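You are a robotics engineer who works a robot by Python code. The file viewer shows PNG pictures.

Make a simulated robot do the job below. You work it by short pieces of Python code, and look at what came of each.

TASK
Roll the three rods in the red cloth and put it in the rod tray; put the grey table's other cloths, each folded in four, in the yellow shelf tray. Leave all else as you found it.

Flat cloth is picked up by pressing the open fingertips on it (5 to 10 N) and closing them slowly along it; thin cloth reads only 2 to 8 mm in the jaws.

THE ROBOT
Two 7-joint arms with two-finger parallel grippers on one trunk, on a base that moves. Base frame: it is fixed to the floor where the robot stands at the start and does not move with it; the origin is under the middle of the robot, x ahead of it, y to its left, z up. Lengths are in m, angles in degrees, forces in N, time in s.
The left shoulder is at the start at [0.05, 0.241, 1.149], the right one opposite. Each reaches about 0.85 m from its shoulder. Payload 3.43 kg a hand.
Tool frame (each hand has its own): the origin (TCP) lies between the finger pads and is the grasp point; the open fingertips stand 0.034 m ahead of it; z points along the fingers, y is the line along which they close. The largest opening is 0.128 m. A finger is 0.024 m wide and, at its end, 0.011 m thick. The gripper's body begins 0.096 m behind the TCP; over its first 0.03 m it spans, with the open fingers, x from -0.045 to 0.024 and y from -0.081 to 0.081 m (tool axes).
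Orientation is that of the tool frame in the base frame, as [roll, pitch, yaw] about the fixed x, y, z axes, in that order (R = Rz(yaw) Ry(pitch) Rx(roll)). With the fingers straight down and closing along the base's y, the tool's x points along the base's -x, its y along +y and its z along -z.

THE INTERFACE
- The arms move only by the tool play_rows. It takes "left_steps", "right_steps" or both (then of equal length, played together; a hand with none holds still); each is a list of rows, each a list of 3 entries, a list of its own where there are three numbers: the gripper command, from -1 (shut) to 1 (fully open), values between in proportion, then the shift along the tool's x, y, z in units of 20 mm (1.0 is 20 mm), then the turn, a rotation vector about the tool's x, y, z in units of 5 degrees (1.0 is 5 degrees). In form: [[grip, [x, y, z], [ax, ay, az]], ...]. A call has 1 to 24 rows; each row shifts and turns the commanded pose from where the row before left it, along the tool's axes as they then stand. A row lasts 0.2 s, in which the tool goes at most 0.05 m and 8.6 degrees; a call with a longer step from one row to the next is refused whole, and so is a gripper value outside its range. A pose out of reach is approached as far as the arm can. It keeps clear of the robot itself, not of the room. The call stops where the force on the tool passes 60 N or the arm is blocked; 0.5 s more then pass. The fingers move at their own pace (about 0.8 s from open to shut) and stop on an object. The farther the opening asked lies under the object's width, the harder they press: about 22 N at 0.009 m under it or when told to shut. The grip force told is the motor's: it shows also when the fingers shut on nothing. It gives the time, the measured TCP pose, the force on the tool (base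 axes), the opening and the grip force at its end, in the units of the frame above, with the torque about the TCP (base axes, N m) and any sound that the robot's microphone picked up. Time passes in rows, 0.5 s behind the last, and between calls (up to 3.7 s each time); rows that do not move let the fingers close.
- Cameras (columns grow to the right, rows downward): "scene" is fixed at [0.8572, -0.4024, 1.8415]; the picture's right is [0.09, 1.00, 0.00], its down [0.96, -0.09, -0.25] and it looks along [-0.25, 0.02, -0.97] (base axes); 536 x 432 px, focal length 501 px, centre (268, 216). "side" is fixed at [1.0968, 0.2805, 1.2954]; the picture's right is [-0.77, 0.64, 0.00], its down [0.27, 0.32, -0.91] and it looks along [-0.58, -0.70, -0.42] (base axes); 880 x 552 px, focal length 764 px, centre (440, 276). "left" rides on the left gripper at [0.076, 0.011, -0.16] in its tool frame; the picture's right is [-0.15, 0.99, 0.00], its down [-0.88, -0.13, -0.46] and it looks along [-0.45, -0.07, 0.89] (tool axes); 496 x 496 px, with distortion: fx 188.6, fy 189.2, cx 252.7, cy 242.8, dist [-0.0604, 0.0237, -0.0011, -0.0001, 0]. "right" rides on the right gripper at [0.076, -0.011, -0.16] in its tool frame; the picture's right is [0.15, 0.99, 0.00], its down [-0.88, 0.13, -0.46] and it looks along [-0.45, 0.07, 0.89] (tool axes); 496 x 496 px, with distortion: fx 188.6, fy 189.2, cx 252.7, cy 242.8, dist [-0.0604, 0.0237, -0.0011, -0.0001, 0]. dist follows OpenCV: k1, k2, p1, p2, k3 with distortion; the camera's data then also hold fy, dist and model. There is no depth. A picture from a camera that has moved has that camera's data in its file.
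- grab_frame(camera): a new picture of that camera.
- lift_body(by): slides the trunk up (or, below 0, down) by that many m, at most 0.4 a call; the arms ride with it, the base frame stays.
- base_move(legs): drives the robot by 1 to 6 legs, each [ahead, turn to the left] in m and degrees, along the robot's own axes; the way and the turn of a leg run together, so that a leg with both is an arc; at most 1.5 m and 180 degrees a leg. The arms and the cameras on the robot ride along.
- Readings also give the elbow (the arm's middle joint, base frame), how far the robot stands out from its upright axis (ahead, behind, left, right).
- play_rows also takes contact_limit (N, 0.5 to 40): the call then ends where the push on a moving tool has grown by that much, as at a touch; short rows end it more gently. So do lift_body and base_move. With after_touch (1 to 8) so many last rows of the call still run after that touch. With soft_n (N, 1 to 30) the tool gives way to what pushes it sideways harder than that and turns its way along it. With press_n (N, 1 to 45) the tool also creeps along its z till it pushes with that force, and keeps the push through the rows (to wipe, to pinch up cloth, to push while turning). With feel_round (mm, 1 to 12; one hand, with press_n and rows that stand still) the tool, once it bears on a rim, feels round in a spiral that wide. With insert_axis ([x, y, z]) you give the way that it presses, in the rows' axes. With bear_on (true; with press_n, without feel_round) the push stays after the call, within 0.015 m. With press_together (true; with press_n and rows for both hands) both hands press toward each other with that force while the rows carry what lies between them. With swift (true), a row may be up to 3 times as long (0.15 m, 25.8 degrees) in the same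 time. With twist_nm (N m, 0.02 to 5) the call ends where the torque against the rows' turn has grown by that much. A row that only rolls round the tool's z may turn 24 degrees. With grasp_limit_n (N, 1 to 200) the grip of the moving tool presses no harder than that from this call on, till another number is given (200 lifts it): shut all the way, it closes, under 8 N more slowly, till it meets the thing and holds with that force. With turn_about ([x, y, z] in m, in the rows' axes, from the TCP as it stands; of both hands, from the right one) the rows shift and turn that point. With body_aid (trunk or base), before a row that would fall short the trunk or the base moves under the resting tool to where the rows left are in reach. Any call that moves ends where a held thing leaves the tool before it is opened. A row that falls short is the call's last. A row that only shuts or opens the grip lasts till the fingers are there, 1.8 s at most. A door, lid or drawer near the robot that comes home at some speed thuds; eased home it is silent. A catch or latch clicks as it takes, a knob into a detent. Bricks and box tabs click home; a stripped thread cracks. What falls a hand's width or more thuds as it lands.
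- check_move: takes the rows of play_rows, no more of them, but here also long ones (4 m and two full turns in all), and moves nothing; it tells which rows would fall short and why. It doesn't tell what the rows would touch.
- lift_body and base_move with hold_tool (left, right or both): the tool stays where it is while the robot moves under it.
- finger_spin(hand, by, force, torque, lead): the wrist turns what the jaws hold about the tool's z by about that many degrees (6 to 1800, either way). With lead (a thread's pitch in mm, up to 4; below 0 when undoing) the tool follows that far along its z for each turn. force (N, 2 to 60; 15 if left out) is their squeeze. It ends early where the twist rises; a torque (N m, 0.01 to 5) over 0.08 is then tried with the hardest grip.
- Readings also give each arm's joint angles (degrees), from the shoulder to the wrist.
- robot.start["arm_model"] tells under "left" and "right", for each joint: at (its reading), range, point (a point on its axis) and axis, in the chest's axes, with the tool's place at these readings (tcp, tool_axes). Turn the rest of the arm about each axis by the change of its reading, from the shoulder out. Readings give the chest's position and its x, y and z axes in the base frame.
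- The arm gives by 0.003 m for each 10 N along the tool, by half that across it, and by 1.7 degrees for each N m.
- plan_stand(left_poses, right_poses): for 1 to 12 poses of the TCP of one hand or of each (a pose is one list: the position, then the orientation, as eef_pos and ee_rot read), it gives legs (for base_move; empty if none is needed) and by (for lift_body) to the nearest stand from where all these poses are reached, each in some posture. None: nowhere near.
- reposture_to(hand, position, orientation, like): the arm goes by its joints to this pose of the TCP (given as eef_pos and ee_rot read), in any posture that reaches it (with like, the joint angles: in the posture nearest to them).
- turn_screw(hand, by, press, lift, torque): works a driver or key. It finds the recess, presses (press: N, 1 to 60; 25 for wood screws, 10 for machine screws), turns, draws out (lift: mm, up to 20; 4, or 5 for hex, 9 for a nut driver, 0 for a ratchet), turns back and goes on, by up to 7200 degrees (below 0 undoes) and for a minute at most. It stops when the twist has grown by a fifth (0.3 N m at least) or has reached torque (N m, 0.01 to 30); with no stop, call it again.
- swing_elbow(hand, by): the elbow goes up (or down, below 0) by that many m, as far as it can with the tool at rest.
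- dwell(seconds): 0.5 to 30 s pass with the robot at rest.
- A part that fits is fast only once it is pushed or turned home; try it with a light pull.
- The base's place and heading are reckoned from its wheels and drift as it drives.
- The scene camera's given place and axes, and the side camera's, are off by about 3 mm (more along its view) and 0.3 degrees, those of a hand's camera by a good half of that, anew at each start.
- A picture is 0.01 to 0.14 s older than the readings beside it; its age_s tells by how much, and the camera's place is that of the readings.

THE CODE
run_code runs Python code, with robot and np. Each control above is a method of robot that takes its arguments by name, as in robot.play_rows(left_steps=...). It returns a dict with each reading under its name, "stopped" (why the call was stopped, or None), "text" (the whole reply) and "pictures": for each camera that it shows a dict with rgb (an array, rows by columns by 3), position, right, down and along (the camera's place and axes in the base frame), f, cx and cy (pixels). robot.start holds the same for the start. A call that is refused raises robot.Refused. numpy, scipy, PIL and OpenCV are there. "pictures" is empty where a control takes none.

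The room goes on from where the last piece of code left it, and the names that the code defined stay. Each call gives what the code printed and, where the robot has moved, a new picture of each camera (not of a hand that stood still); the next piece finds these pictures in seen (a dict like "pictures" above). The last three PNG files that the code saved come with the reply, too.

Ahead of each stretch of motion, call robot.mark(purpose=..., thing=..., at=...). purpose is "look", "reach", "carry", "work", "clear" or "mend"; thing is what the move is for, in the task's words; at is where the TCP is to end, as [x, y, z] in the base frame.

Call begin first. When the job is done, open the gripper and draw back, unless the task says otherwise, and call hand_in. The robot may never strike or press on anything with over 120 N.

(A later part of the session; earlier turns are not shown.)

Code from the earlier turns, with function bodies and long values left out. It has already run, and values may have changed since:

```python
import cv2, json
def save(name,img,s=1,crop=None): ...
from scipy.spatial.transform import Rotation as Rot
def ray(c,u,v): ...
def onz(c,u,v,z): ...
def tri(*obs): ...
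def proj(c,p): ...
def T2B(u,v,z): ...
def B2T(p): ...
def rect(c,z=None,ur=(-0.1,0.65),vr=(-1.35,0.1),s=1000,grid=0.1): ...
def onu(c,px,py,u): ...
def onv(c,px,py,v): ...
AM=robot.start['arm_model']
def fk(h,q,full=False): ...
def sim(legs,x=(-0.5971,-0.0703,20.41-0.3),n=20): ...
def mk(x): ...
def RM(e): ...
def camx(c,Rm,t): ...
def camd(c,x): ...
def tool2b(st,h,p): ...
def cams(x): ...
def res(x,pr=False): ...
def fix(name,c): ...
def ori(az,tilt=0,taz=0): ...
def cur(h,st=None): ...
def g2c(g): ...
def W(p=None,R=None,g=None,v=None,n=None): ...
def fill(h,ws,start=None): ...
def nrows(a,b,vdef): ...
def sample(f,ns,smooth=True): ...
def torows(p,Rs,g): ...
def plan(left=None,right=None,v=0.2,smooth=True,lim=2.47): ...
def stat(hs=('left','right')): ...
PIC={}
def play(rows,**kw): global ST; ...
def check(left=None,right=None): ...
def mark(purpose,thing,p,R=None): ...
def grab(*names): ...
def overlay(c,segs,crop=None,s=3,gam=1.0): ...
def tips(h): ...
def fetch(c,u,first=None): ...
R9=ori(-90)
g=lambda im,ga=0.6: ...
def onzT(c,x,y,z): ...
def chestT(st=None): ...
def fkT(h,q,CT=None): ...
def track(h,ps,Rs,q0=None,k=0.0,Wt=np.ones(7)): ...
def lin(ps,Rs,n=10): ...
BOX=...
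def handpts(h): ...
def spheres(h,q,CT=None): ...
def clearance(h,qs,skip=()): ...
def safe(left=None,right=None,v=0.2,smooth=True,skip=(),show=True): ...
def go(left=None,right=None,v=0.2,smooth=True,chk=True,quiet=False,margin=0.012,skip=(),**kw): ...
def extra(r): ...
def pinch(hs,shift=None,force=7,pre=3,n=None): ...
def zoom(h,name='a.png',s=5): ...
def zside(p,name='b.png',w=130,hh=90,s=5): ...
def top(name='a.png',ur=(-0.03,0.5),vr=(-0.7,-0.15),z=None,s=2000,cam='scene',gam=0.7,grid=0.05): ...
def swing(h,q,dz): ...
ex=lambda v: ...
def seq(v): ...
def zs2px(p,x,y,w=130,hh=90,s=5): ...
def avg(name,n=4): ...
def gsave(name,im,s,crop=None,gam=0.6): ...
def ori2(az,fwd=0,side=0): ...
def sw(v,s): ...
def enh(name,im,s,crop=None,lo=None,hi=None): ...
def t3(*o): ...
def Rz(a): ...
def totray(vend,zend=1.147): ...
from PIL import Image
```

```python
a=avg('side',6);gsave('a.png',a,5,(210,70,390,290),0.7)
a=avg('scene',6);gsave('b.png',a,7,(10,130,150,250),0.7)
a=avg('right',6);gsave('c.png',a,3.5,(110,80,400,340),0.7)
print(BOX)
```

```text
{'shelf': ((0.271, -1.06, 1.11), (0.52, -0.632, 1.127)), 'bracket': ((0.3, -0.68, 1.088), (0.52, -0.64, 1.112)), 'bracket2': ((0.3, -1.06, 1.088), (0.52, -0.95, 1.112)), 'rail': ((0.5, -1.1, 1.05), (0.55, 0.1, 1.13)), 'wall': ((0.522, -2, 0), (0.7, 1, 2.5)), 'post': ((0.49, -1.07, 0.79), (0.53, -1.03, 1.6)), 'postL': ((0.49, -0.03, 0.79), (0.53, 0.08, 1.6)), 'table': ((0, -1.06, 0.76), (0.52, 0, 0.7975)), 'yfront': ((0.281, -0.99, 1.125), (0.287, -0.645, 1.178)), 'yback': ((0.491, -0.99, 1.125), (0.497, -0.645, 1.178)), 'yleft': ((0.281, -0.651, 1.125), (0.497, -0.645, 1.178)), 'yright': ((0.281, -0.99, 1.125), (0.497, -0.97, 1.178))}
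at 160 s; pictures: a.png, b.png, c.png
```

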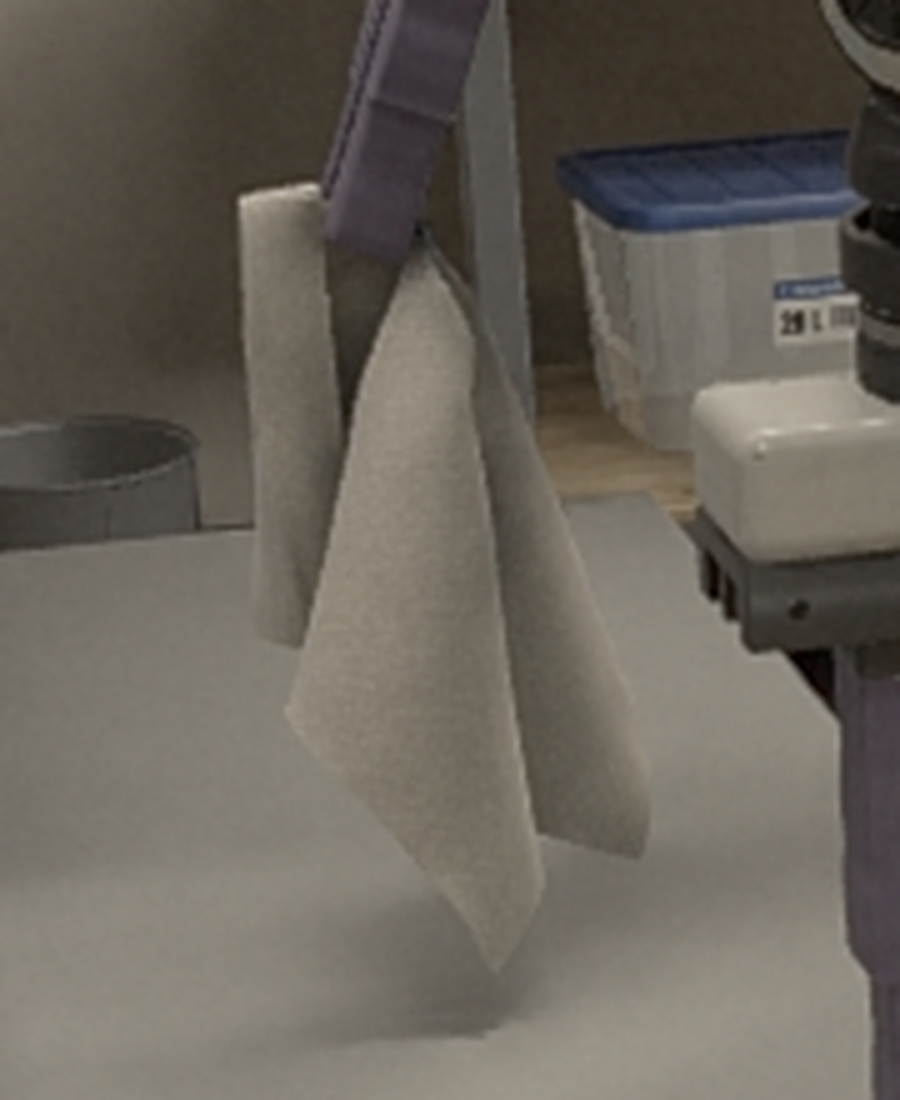

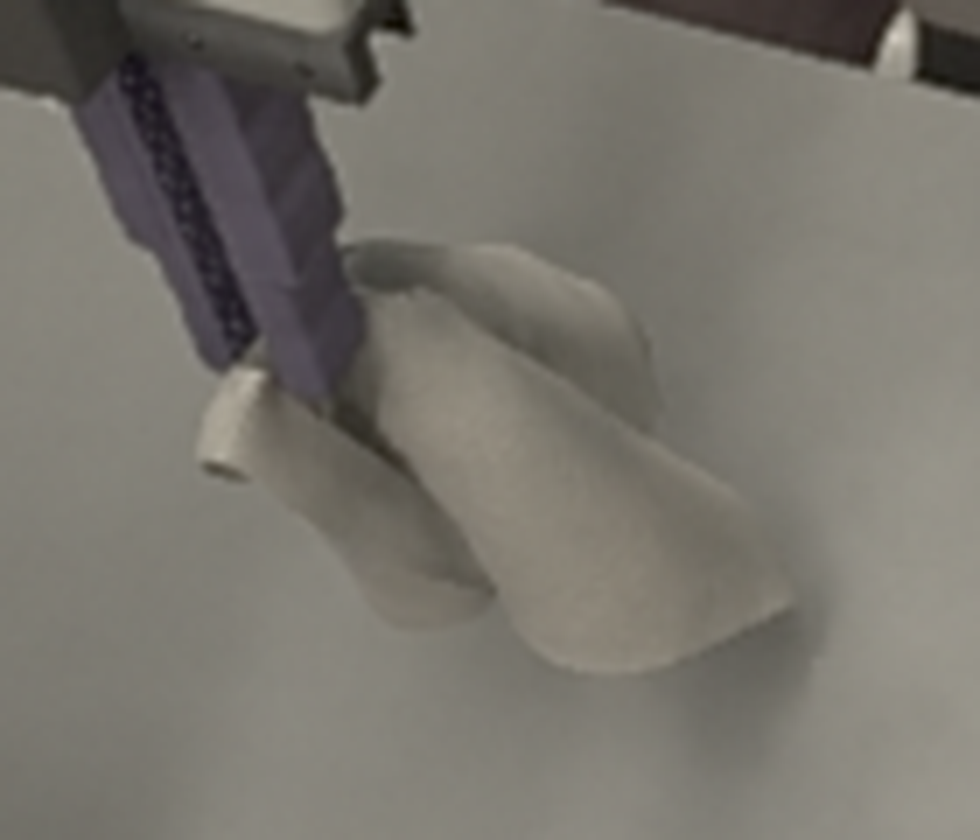

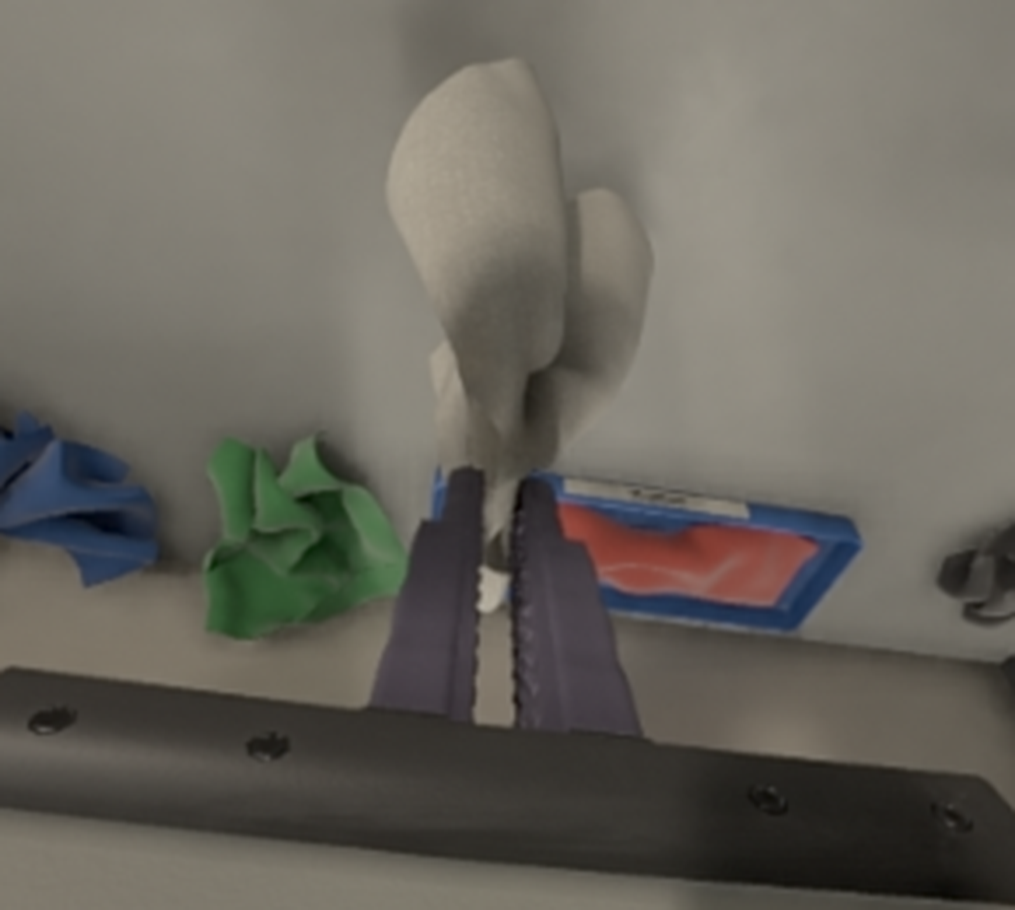

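```python
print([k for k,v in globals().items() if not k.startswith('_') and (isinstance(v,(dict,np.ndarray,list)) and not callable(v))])
S=lambda x,y:('side',210+x/5,70+y/5)
C=lambda x,y:('scene',10+x/7,130+y/7)
Rr=lambda x,y:('right',110+x/3.5,80+y/3.5)
print('left tip',t3(S(497,970),C(795,600)),t3(S(497,970),C(795,600),Rr(600,190)))
print('right tip',t3(S(640,855),Rr(515,60)))
print('far ridge',t3(S(243,200),C(215,462)))
print('far bottom',t3(S(255,635),C(400,628)))
print(B2T(PIC['side']['position']),B2T(PIC['scene']['position']),B2T(PIC['right']['position']))
a=avg('side',10);im=enh(a) if False else a
x=a[95:275,245:350].astype(float);x=(x-x.min())/(np.percentile(x,99.5)-x.min());x=np.clip(x,0,1)*255
x=cv2.resize(x,None,fx=7,fy=7,interpolation=cv2.INTER_LANCZOS4);bl=cv2.GaussianBlur(x,(0,0),10);x=np.clip(x+1.2*(x-bl),0,255)
Image.fromarray(x.astype(np.uint8)).save('a.png')
a=avg('right',10);x=a[90:270,205:310].astype(float);x=(x-x.min())/(np.percentile(x,99.5)-x.min());x=np.clip(x,0,1)*255
x=cv2.resize(x,None,fx=7,fy=7,interpolation=cv2.INTER_LANCZOS4);bl=cv2.GaussianBlur(x,(0,0),10);x=np.clip(x+1.2*(x-bl),0,255)
Image.fromarray(x.astype(np.uint8)).save('b.png')
a=avg('scene',10);x=a[155:235,30:130].astype(float);x=(x-x.min())/(np.percentile(x,99.5)-x.min());x=np.clip(x,0,1)*255
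x=cv2.resize(x,None,fx=10,fy=10,interpolation=cv2.INTER_LANCZOS4);bl=cv2.GaussianBlur(x,(0,0),14);x=np.clip(x+1.2*(x-bl),0,255)
Image.fromarray(x.astype(np.uint8)).save('c.png')
```

```text
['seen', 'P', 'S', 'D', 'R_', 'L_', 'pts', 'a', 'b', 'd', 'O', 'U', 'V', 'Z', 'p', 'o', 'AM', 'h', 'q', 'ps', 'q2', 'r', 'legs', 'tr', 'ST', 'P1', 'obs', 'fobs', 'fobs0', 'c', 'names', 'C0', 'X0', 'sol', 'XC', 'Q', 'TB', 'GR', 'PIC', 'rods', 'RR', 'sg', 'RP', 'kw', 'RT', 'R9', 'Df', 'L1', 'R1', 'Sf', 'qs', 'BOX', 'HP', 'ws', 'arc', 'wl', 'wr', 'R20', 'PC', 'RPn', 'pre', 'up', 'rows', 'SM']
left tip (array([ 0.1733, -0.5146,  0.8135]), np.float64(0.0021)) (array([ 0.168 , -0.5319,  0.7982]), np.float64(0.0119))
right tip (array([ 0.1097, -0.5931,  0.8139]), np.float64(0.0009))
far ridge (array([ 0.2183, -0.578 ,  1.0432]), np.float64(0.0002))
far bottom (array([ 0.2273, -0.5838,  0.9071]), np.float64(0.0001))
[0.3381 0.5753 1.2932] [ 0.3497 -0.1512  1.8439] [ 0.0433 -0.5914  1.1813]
at 160 s; pictures: a.png, b.png, c.png
```

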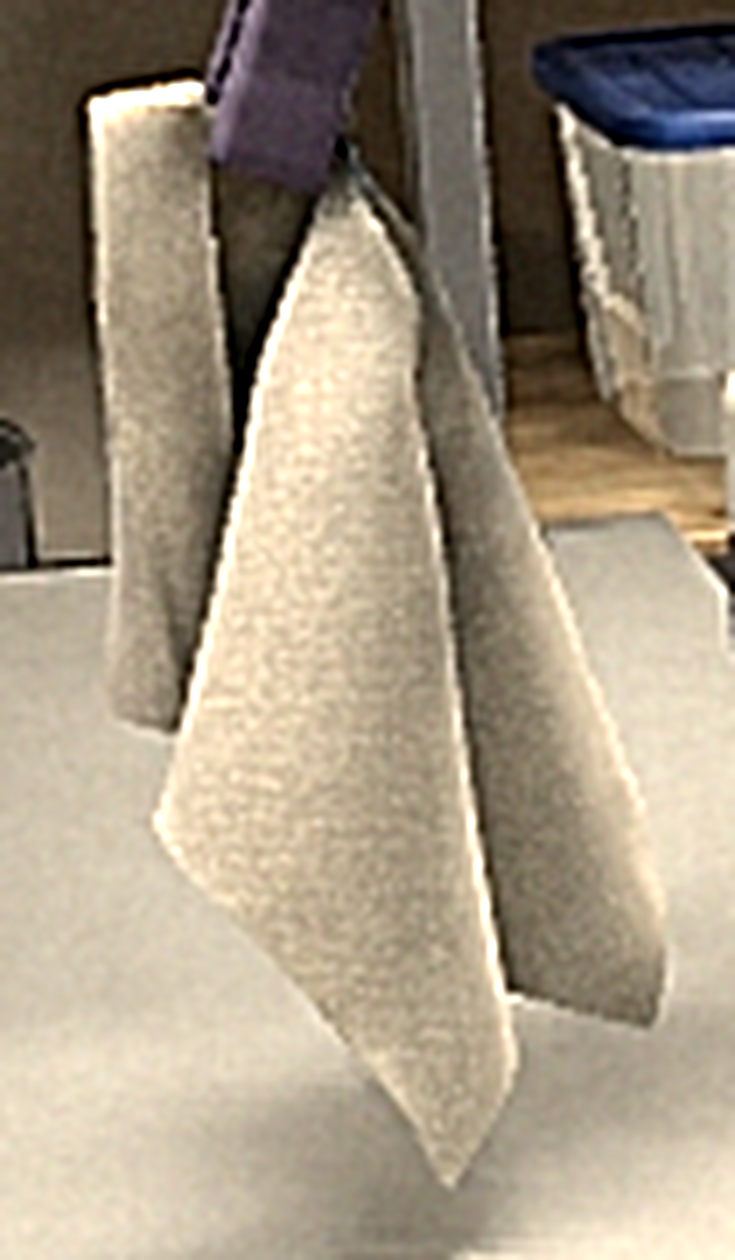

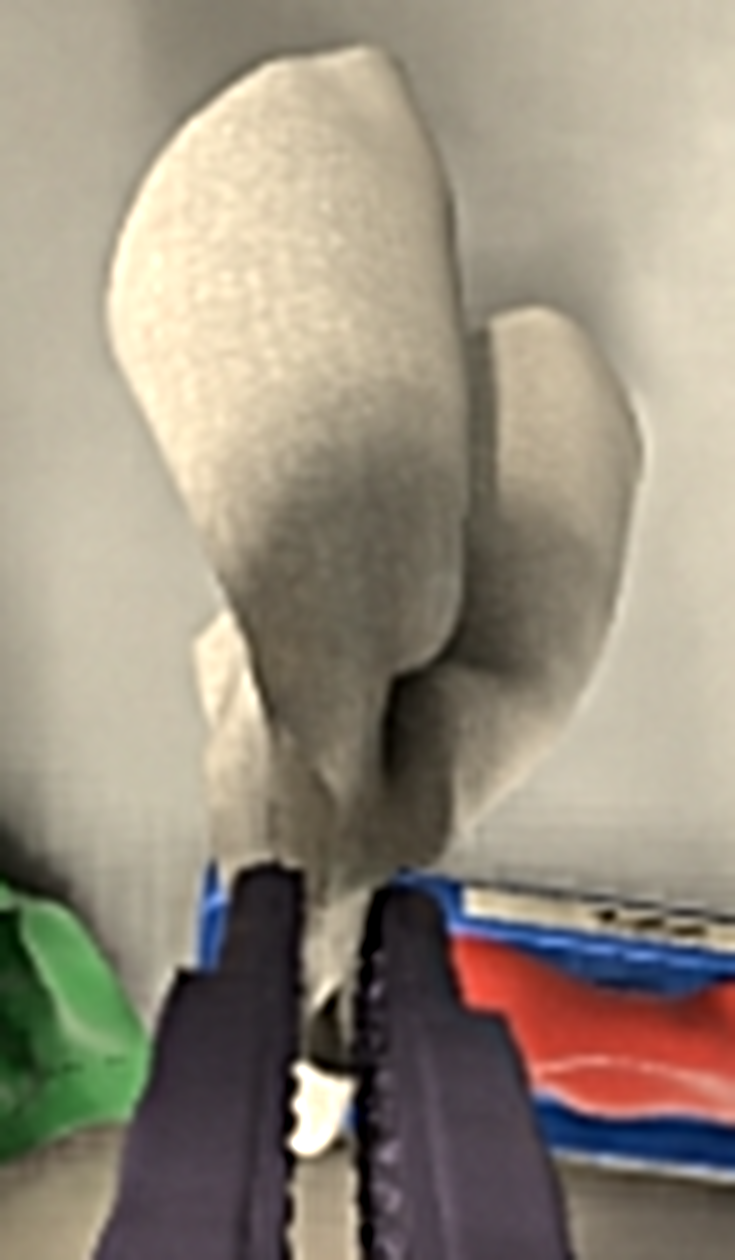

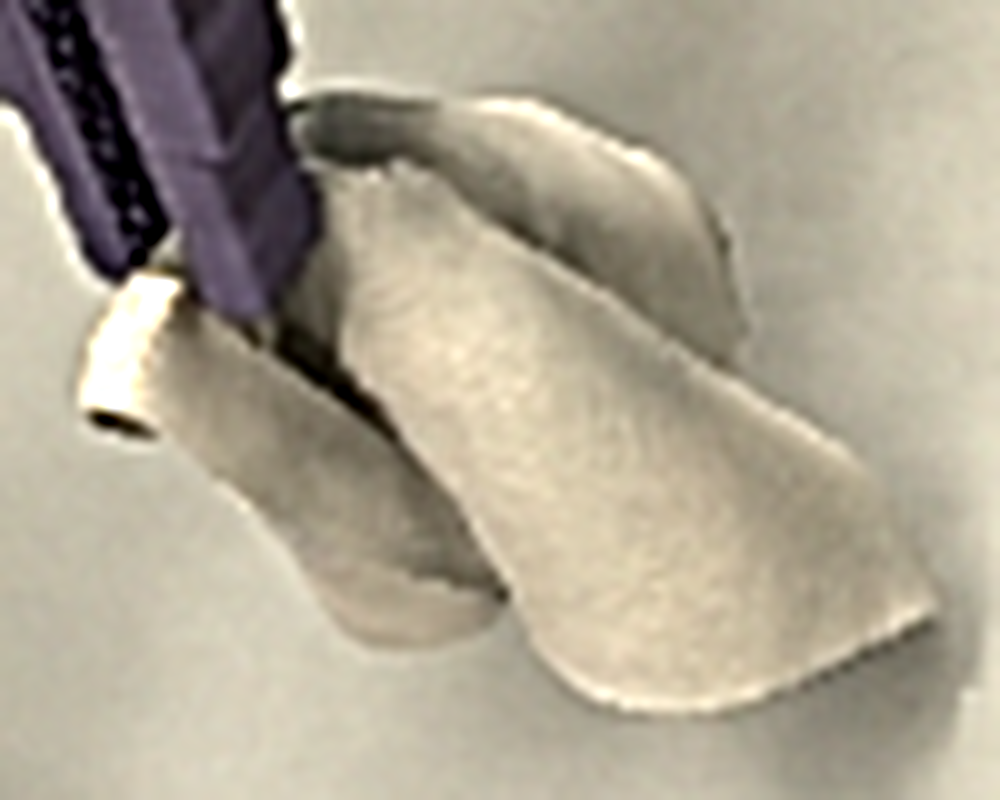

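```python
def orv(az,el,roll=0):
    "fingers point toward azimuth az, elevation el (-90 = down); camera on top, then rolled about the fingers"
    a,e=np.radians([az,el]);z=np.array([np.cos(a)*np.cos(e),np.sin(a)*np.cos(e),np.sin(e)]);x=np.array([-np.cos(a)*np.sin(e),-np.sin(a)*np.sin(e),np.cos(e)])
    return np.c_[x,np.cross(z,x),z]@Rot.from_rotvec([0,0,np.radians(roll)]).as_matrix()
print(np.round(orv(-90,-90)-R9,3))
print('Q',t3(('side',245+517/7,95+1060/7),('scene',30+860/10,155+470/10)))
print('edge1',t3(('side',245+155/7,95+822/7),('scene',30+590/10,155+690/10)),t3(('side',245+155/7,95+822/7),('scene',30+540/10,155+645/10)),t3(('side',245+155/7,95+822/7),('scene',30+660/10,155+715/10)))
print(AM['left']['range'],AM['right']['range'])
RRa=Rz(75)@ori2(180,22,0)
for az,el in [(-78,0),(-70,0),(-78,10),(-85,10),(-78,-15)]:
    RL=orv(az,el,-15);tipp=np.array([0.15,-0.50,0.965])
    L=[W((0.11,-0.32,0.94),orv(-85,-45),0.05),W(tipp-0.06*RL[:,2],RL),W(tipp+0.02*RL[:,2])]
    Rw=[W((0.2,-0.55,1.10),Rz(40)@ori2(180,22,0)),W((0.215,-0.51,1.167),RRa),W()]
    print(az,el);safe(L,Rw);check(L,Rw)
```

```text
[[ 0.  0.  0.]
 [ 0.  0. -0.]
 [ 0.  0.  0.]]
Q (array([ 0.1531, -0.5329,  0.8331]), np.float64(0.0017))
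edge1 (array([ 0.2234, -0.5455,  0.8945]), np.float64(0.0008)) (array([ 0.2193, -0.5602,  0.8895]), np.float64(0.0033)) (array([ 0.2252, -0.5282,  0.9007]), np.float64(0.0007))
[[-66.0, 170.0], [-23.0, 147.0], [-147.0, 147.0], [2.0, 144.0], [-164.0, 164.0], [-115.0, 115.0], [-172.0, 172.0]] [[-66.0, 170.0], [-23.0, 147.0], [-147.0, 147.0], [2.0, 144.0], [-164.0, 164.0], [-115.0, 115.0], [-172.0, 172.0]]
-78 0
left 15 rows; end q [  56.   58.  -89.  120.   17.   19. -124.] elbow [-0.04 -0.    1.05] {}
right 15 rows; end q [111.  24. -68.  86. 111. -98.  -3.] elbow [ 0.09 -0.85  1.26] {}
every row is in reach
-70 0
left 15 rows; end q [  46.   59.  -82.  126.   45.   11. -156.] elbow [-0.06  0.    1.03] {}
right 15 rows; end q [111.  24. -68.  86. 111. -98.  -3.] elbow [ 0.09 -0.85  1.26] {}
every row is in reach
-78 10
left 16 rows; end q [  50.   55.  -89.  114.   28.   31. -139.] elbow [-0.04 -0.01  1.03] {'table': (0.058, 13, 'hand')}
right 16 rows; end q [111.  24. -68.  86. 111. -99.  -2.] elbow [ 0.09 -0.84  1.26] {}
every row is in reach
-85 10
left 16 rows; end q [  53.   53.  -89.  109.   17.   38. -125.] elbow [-0.02 -0.02  1.03] {'table': (0.058, 13, 'hand')}
right 16 rows; end q [111.  24. -68.  86. 111. -99.  -2.] elbow [ 0.09 -0.84  1.26] {}
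every row is in reach
-78 -15
left 13 rows; end q [  77.   59. -101.  127.  -31.    8.  -65.] elbow [-0.02  0.    1.11] {}
right 13 rows; end q [111.  24. -69.  86. 111. -98.  -3.] elbow [ 0.09 -0.85  1.26] {}
every row is in reach
at 160 s; pictures: scene, side
```

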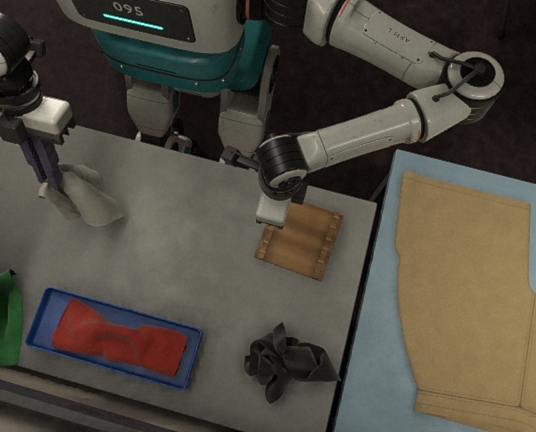

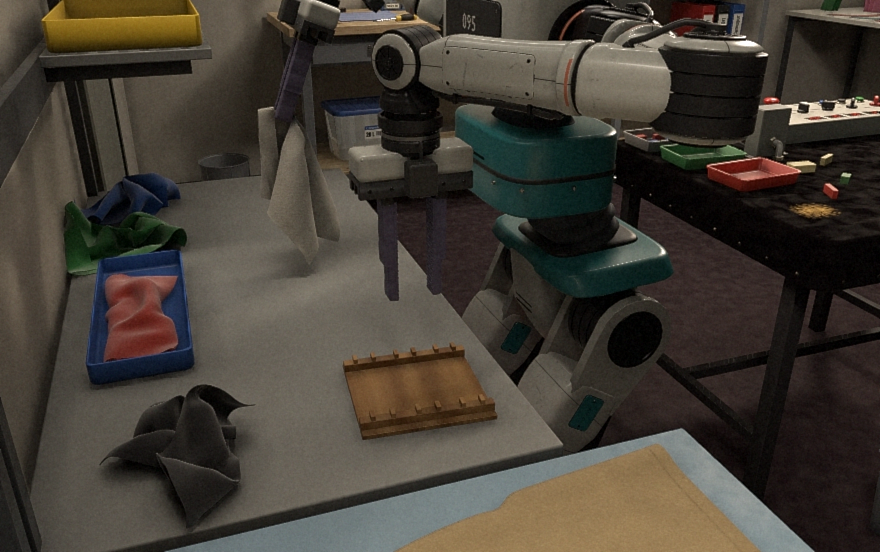

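```python
RRa=Rz(68)@ori2(180,22,0);RL=orv(-86,0,-15)
off=Rz(68)@np.array([0.1733-0.1853,-0.5146+0.58,0.8135-1.0303]);PR=np.array([0.215,-0.52,1.165]);tipp=PR+off;print(tipp)
L=[W((0.115,-0.32,0.935),orv(-90,-45),0.045),W(tipp+[0,0,0.014]-0.075*RL[:,2],RL,0.05)]
Rw=[W((0.2,-0.555,1.10),Rz(34)@ori2(180,22,0)),W(PR,RRa)]
safe(L,Rw)
mark('mend','white cloth',tipp+[0,0,0.014]-0.075*RL[:,2],RL)
go(L,Rw)
grab('scene','side','left','right')
gsave('a.png',avg('left',3),3.5,(120,60,390,330),0.7);gsave('b.png',avg('scene',4),6,(20,130,220,280),0.7);gsave('c.png',avg('side',4),4,(180,0,460,260),0.7)
```

```text
[ 0.1499 -0.5066  0.9482]
left 13 rows; end q [  59.   68.  -90.  112.    2.   44. -108.] elbow [-0.08  0.03  1.08] {}
right 13 rows; end q [112.  27. -69.  90. 110. -97.   5.] elbow [ 0.09 -0.86  1.26] {}
left tip [ 0.1456 -0.4318  0.9617] z [ 0.07 -1.   -0.  ] x [0.26 0.02 0.97] gap 0.0493 gf 0.1 F [-1.4  1.1  2.5] q [63.8, 68.3, -95.7, 111.7, 5.2, 44.0, -110.1] elb [-0.07  0.03  1.09]
right tip [ 0.214  -0.5202  1.1646] z [ 0.14  0.35 -0.93] x [-0.35 -0.86 -0.37] gap 0.0028 gf 6.2 F [-0.3  0.7 -1.3] q [113.5, 27.2, -71.6, 90.1, 111.7, -95.5, 4.6] elb [ 0.08 -0.86  1.27]
at 165 s; pictures: scene, right, left, side, a.png, b.png, c.png
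```

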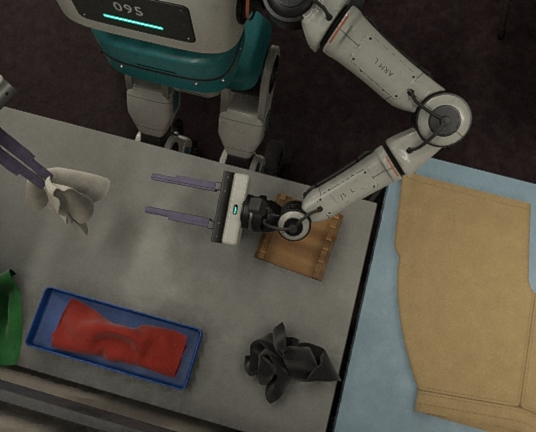

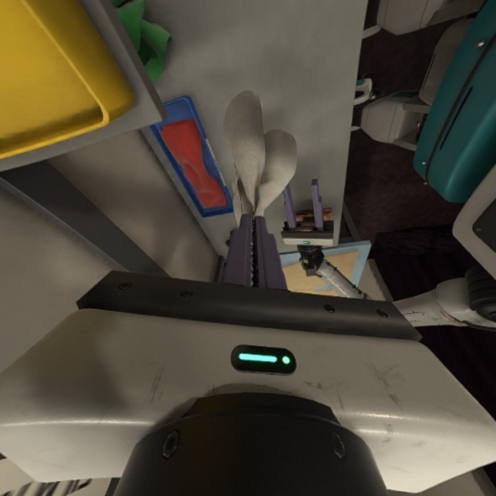

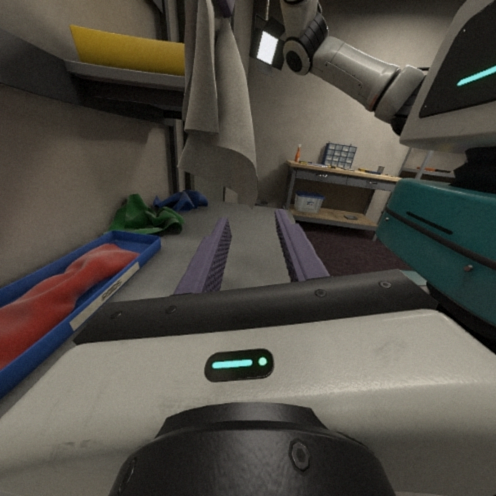

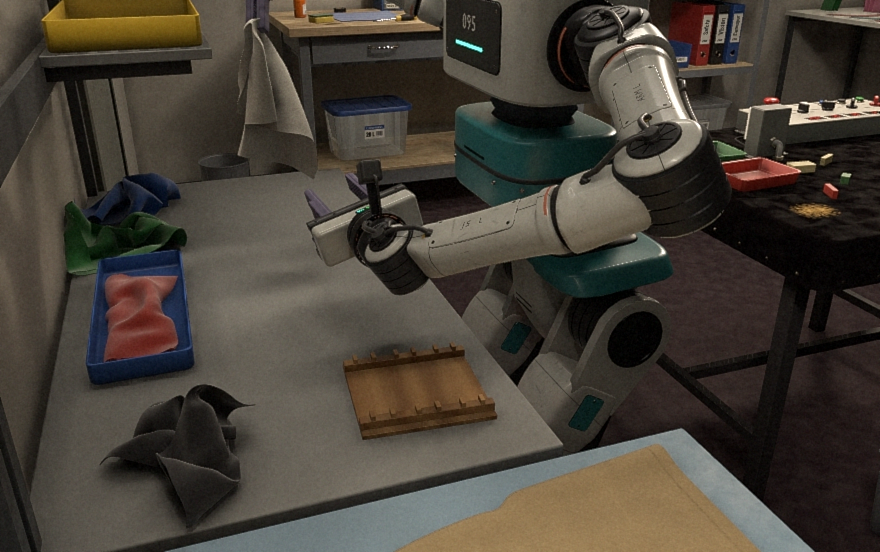

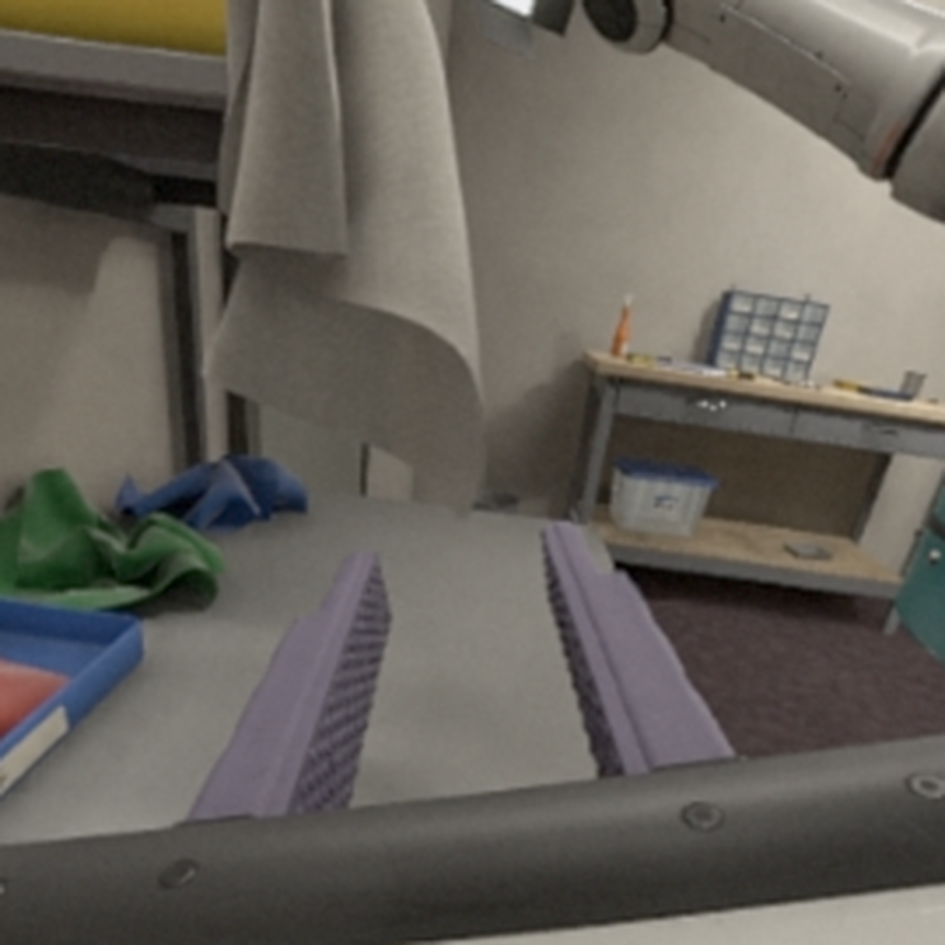

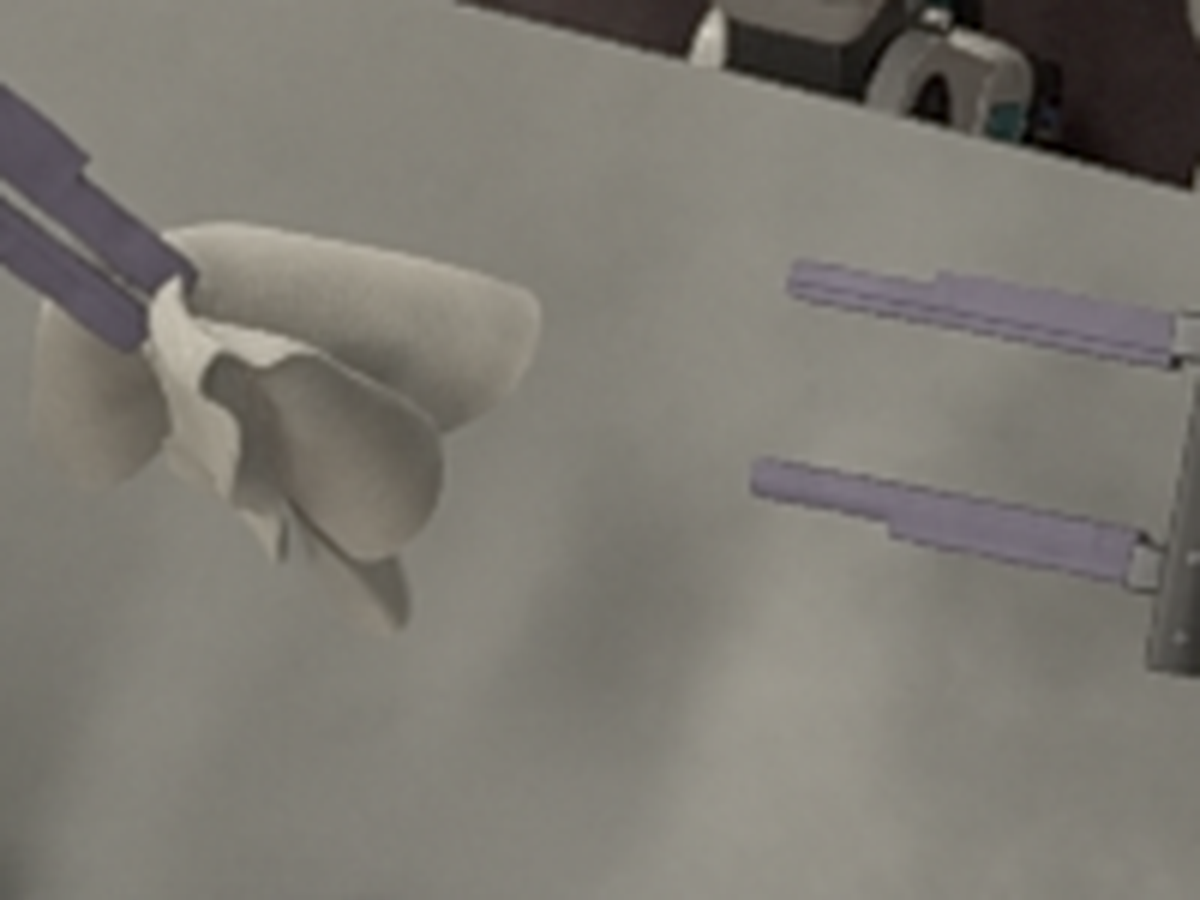

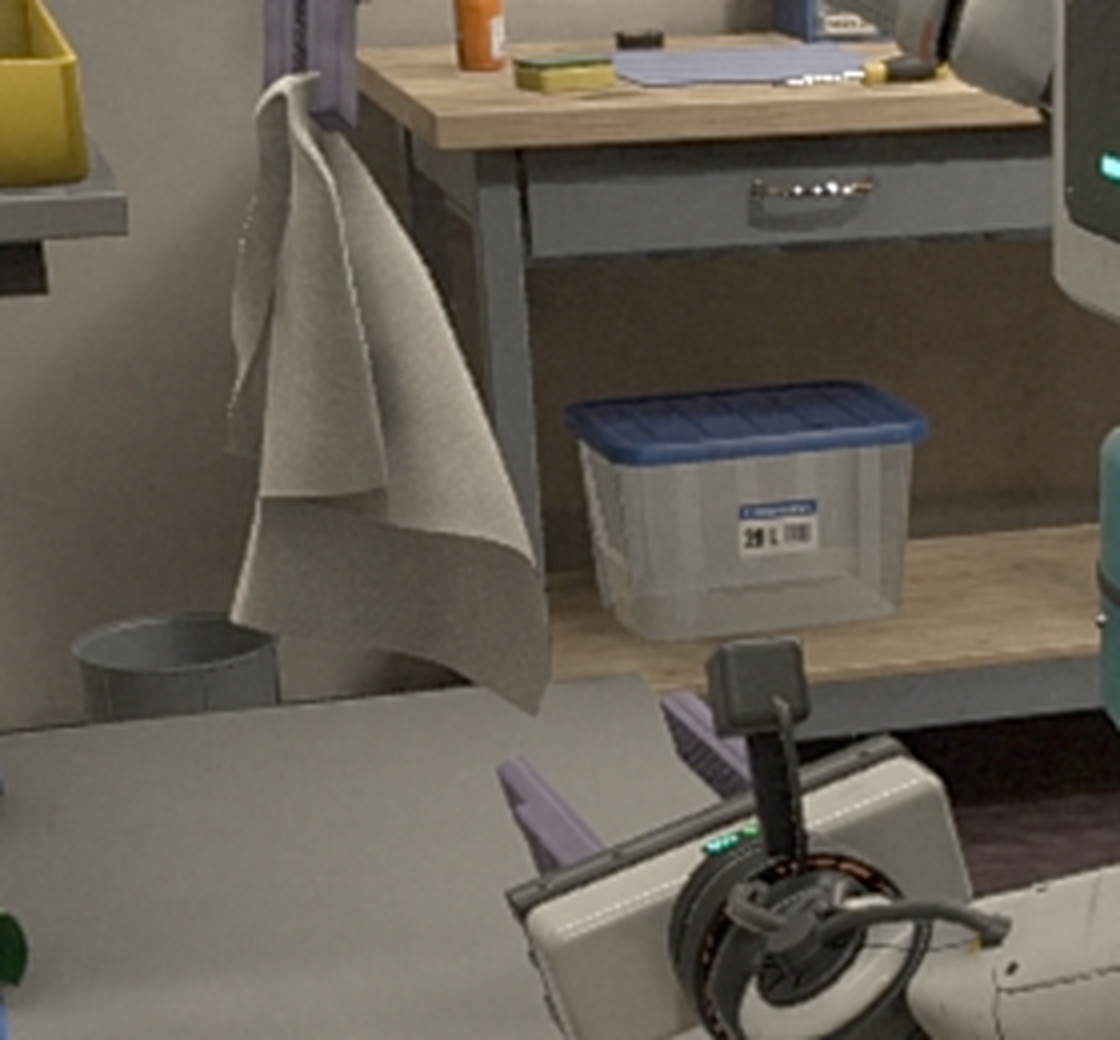

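```python
def zp(cam,org,s): return lambda x,y:(cam,org[0]+x/s,org[1]+y/s)
Sd=zp('side',(180,0),4);Lf=zp('left',(120,60),3.5);Sc=zp('scene',(20,130),6)
print('tip',t3(Sd(535,715),Lf(465,516)),t3(Sd(535,715),Lf(465,516),Sc(490,410)))
print('edge up',t3(Sd(533,565),Sc(540,305)),t3(Sd(533,565),Lf(475,385),Sc(540,305)))
print('topleft',t3(Sd(385,487),Lf(347,252)))
print('far',t3(Sd(233,622),Lf(207,378)))
a=avg('right',3);gsave('a.png',a,6,(200,80,340,240),0.7)
a=avg('left',6);x=a[130:230,200:300].astype(float);x=(x-np.percentile(x,2))/(np.percentile(x,99)-np.percentile(x,2));x=np.clip(x,0,1)*255
Image.fromarray(cv2.resize(x,None,fx=9,fy=9,interpolation=cv2.INTER_CUBIC).clip(0,255).astype(np.uint8)).save('b.png')
p=t3(Sd(535,715),Lf(465,516))[0]
print([ (proj(PIC[c],T2B(*p))[0]).round(1) for c in ('scene','right','left')])
```

```text
tip (array([ 0.1503, -0.5406,  0.9439]), np.float64(0.0024)) (array([ 0.1601, -0.5191,  0.9488]), np.float64(0.017))
edge up (array([ 0.156, -0.488,  1.013]), np.float64(0.0)) (array([ 0.1537, -0.49  ,  1.0106]), np.float64(0.0035))
topleft (array([ 0.2021, -0.4995,  1.0444]), np.float64(0.0028))
far (array([ 0.2591, -0.514 ,  0.9961]), np.float64(0.0009))
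[array([ 95.8, 182.7]), array([291.3, 125.2]), array([252.6, 208.9])]
at 165 s; pictures: a.png, b.png
```

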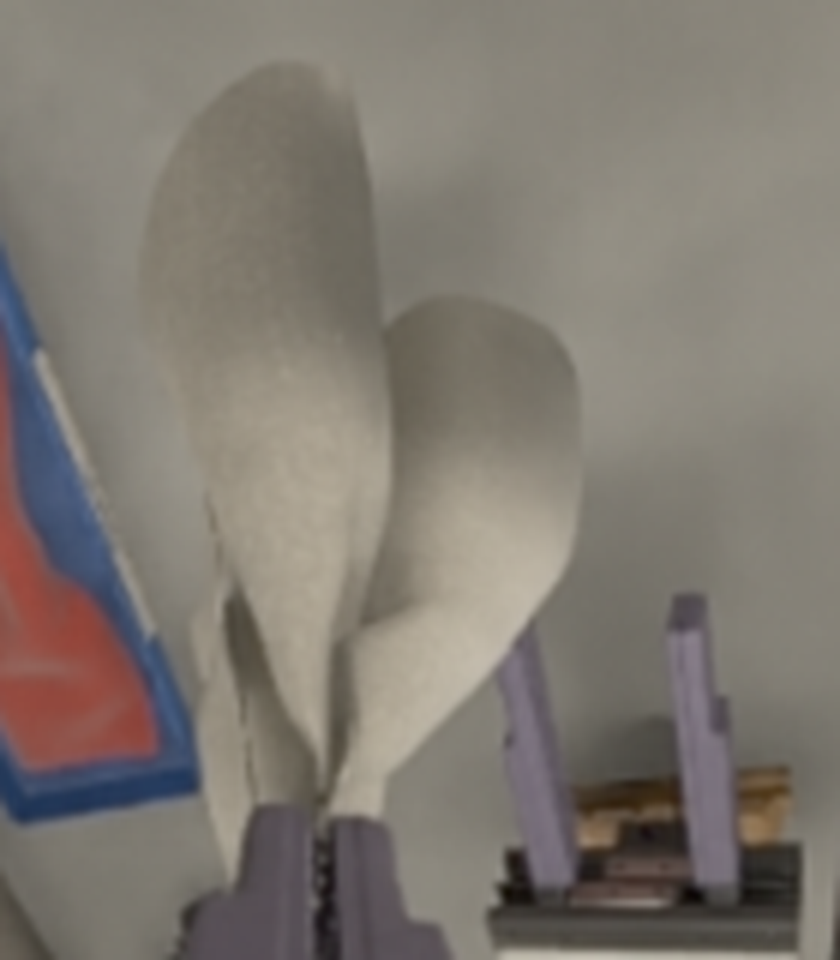

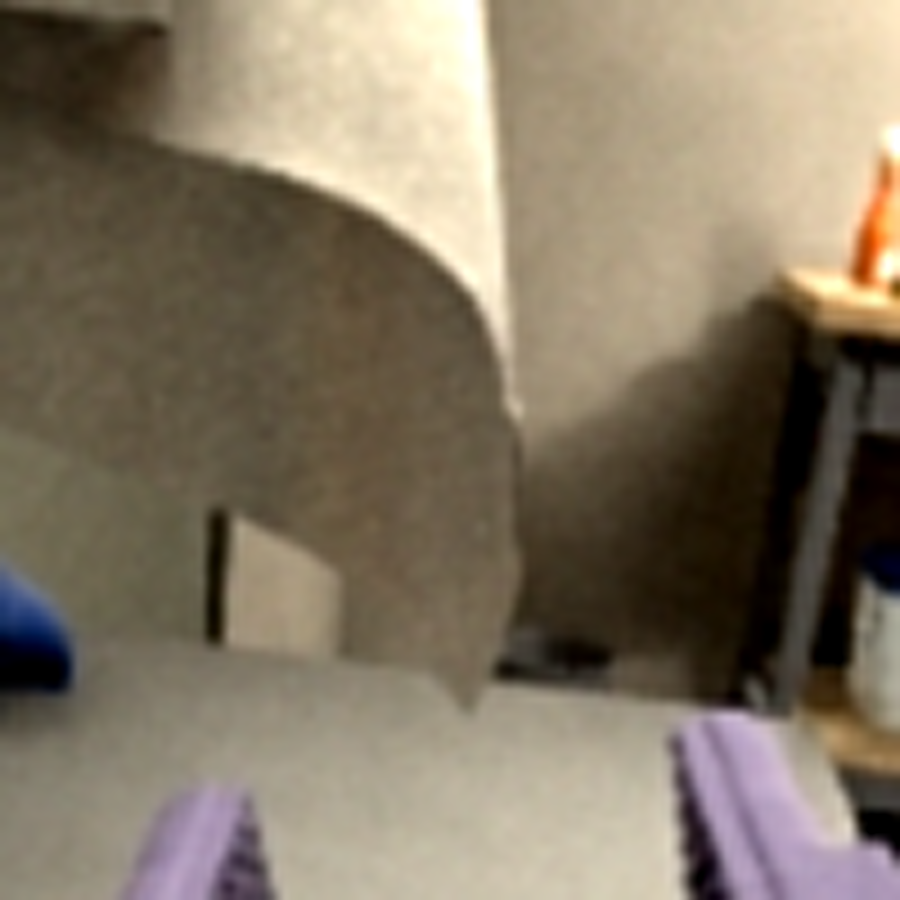

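```python
Rg=zp('right',(200,80),6)
Lt=('left',252,209.1)
for xy in [(545,325),(560,340),(530,315)]: print(xy,t3(Sd(535,715),Lt,Rg(*xy)))
T=np.array([0.153,-0.529,0.9475]);RL=orv(-72,5,-8)
tgt=T+0.014*RL[:,0]+0.018*RL[:,2]
L=[W(tgt-0.045*RL[:,2],RL,0.042,v=0.1)]
safe(L);mark('mend','white cloth',tgt,RL)
go(L)
gsave('a.png',avg('left',3),5,(170,110,340,280),0.7);gsave('b.png',avg('scene',4),7,(50,140,190,240),0.7);gsave('c.png',avg('right',3),6,(220,80,360,220),0.7)
```

```text
(545, 325) (array([ 0.152 , -0.5271,  0.9466]), np.float64(0.0016))
(560, 340) (array([ 0.1509, -0.5227,  0.948 ]), np.float64(0.0026))
(530, 315) (array([ 0.1533, -0.5303,  0.9455]), np.float64(0.0035))
left 4 rows; end q [  37.   60.  -76.  123.   24.   20. -146.] elbow [-0.08  0.    1.02] {}
left tip [ 0.1466 -0.5018  0.958 ] z [ 0.31 -0.95  0.08] x [0.11 0.12 0.99] gap 0.0423 gf 0.1 F [ 1.  -0.6  0.7] q [36.7, 60.2, -75.7, 122.8, 24.5, 19.9, -146.7] elb [-0.08  0.    1.02]
at 166 s; pictures: scene, left, side, a.png, b.png, c.png
```

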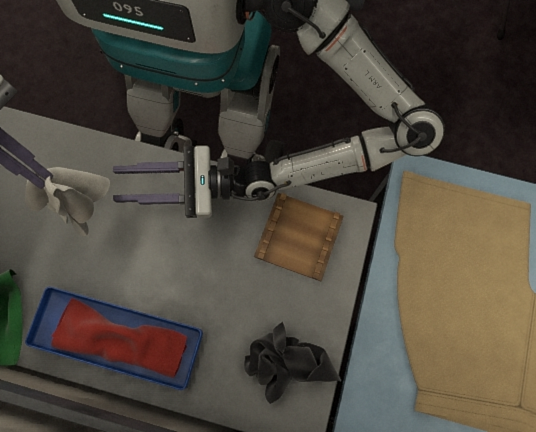

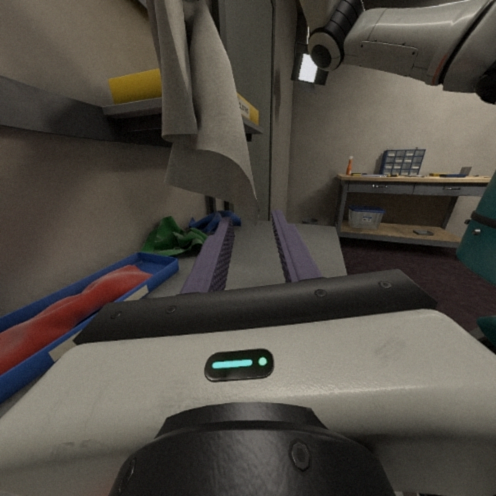

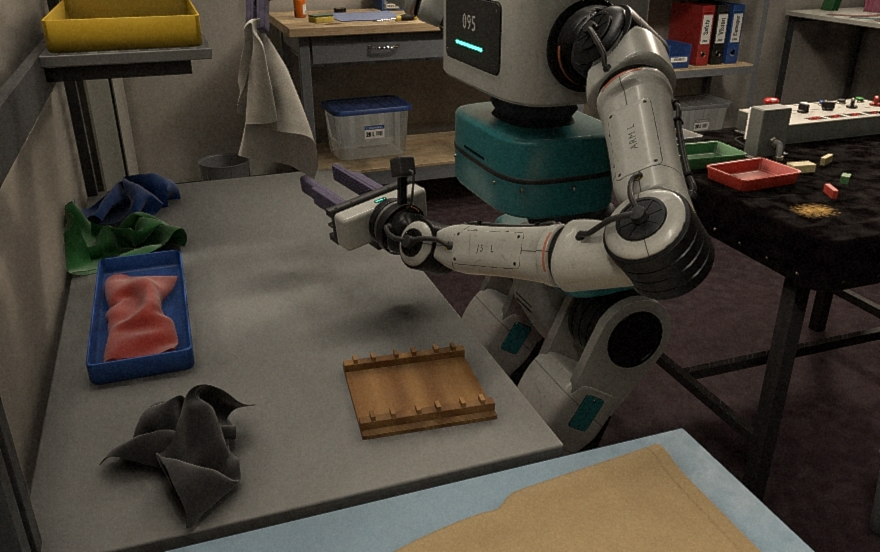

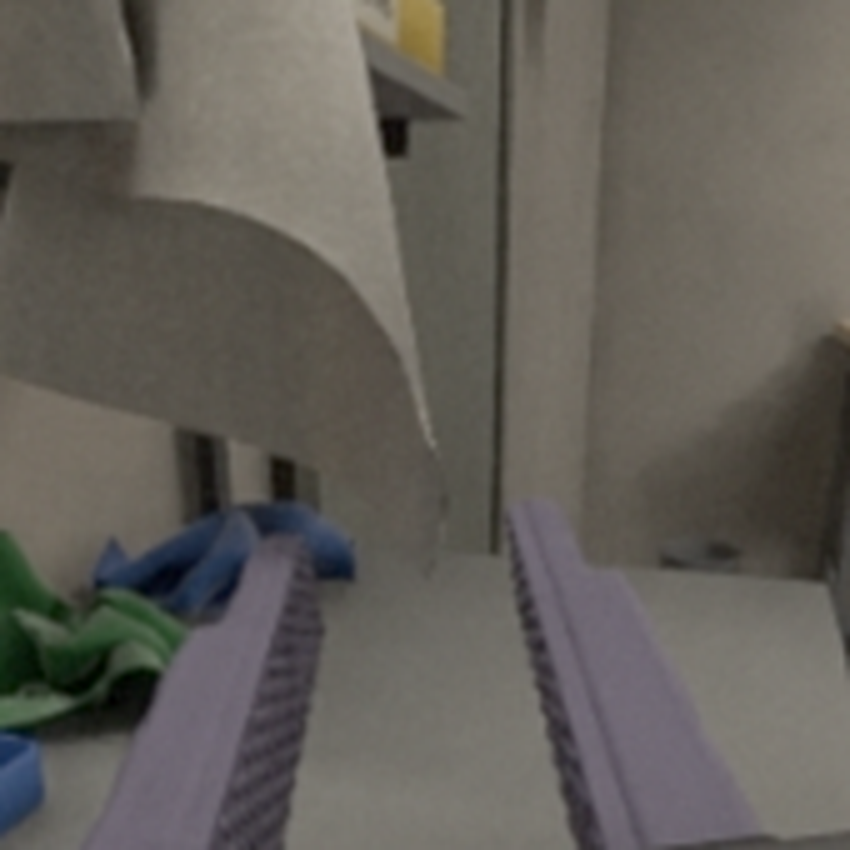

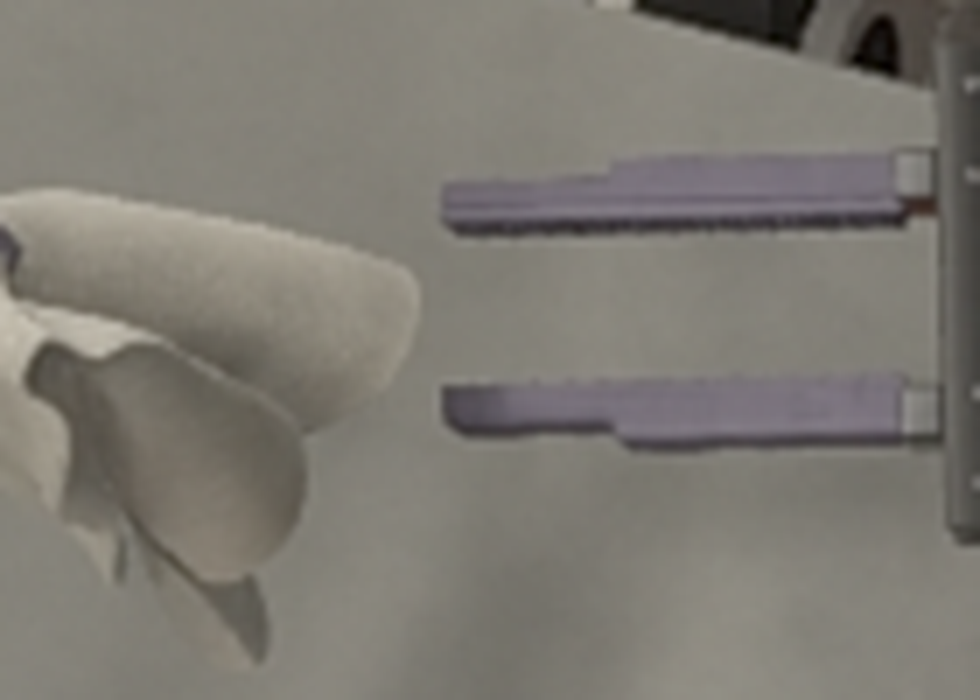

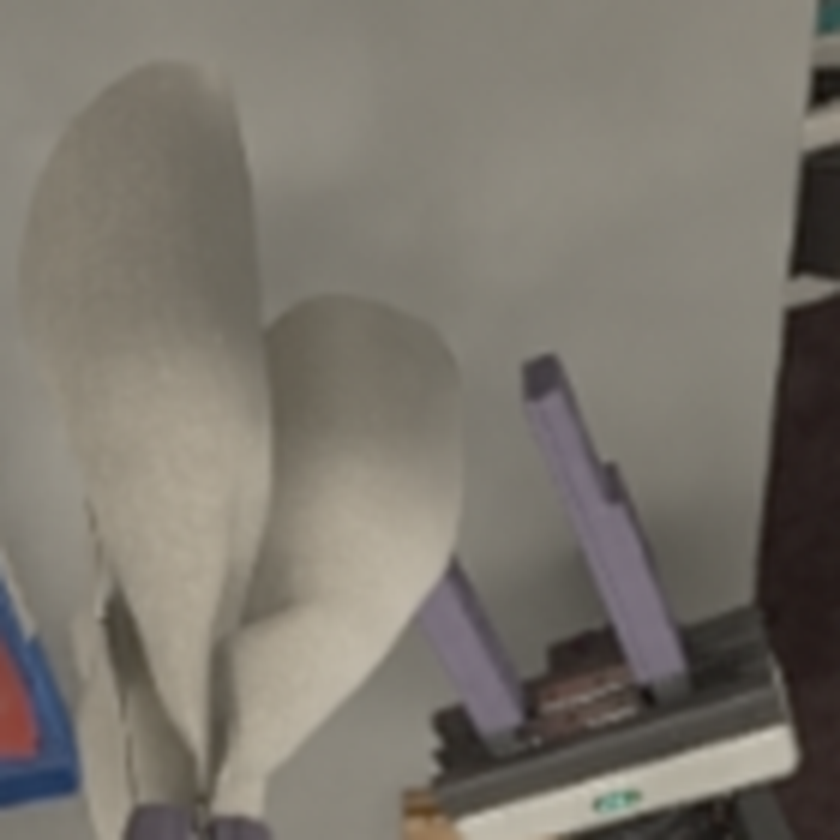

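```python
T,e=t3(Sd(535,715),('left',255.6,225.6),Rg(545,325));p,Rm=cur('left');print(T,e,'in tool',Rm.T@(T-p))
tgt=T+0.0145*Rm[:,0]+0.017*Rm[:,2]
go([W(tgt,None,0.036,v=0.07),W(None,None,0.0,n=4)],smooth=False)
gsave('a.png',avg('left',3),5,(170,110,340,280),0.7);gsave('b.png',avg('side',3),6,(230,90,390,230),0.7);gsave('c.png',avg('right',3),6,(220,80,360,220),0.7)
```

```text
[ 0.1519 -0.5275  0.9467] 0.0018 in tool [-0.0138  0.0012  0.0251]
left tip [ 0.158  -0.5412  0.9625] z [ 0.31 -0.95  0.09] x [0.11 0.12 0.99] gap 0.0017 gf 10.9 F [-1.   0.9  2.1] q [37.1, 52.2, -74.1, 121.1, 24.1, 13.4, -146.8] elb [-0.06 -0.02  0.99]
at 173 s; pictures: scene, left, side, a.png, b.png, c.png
```

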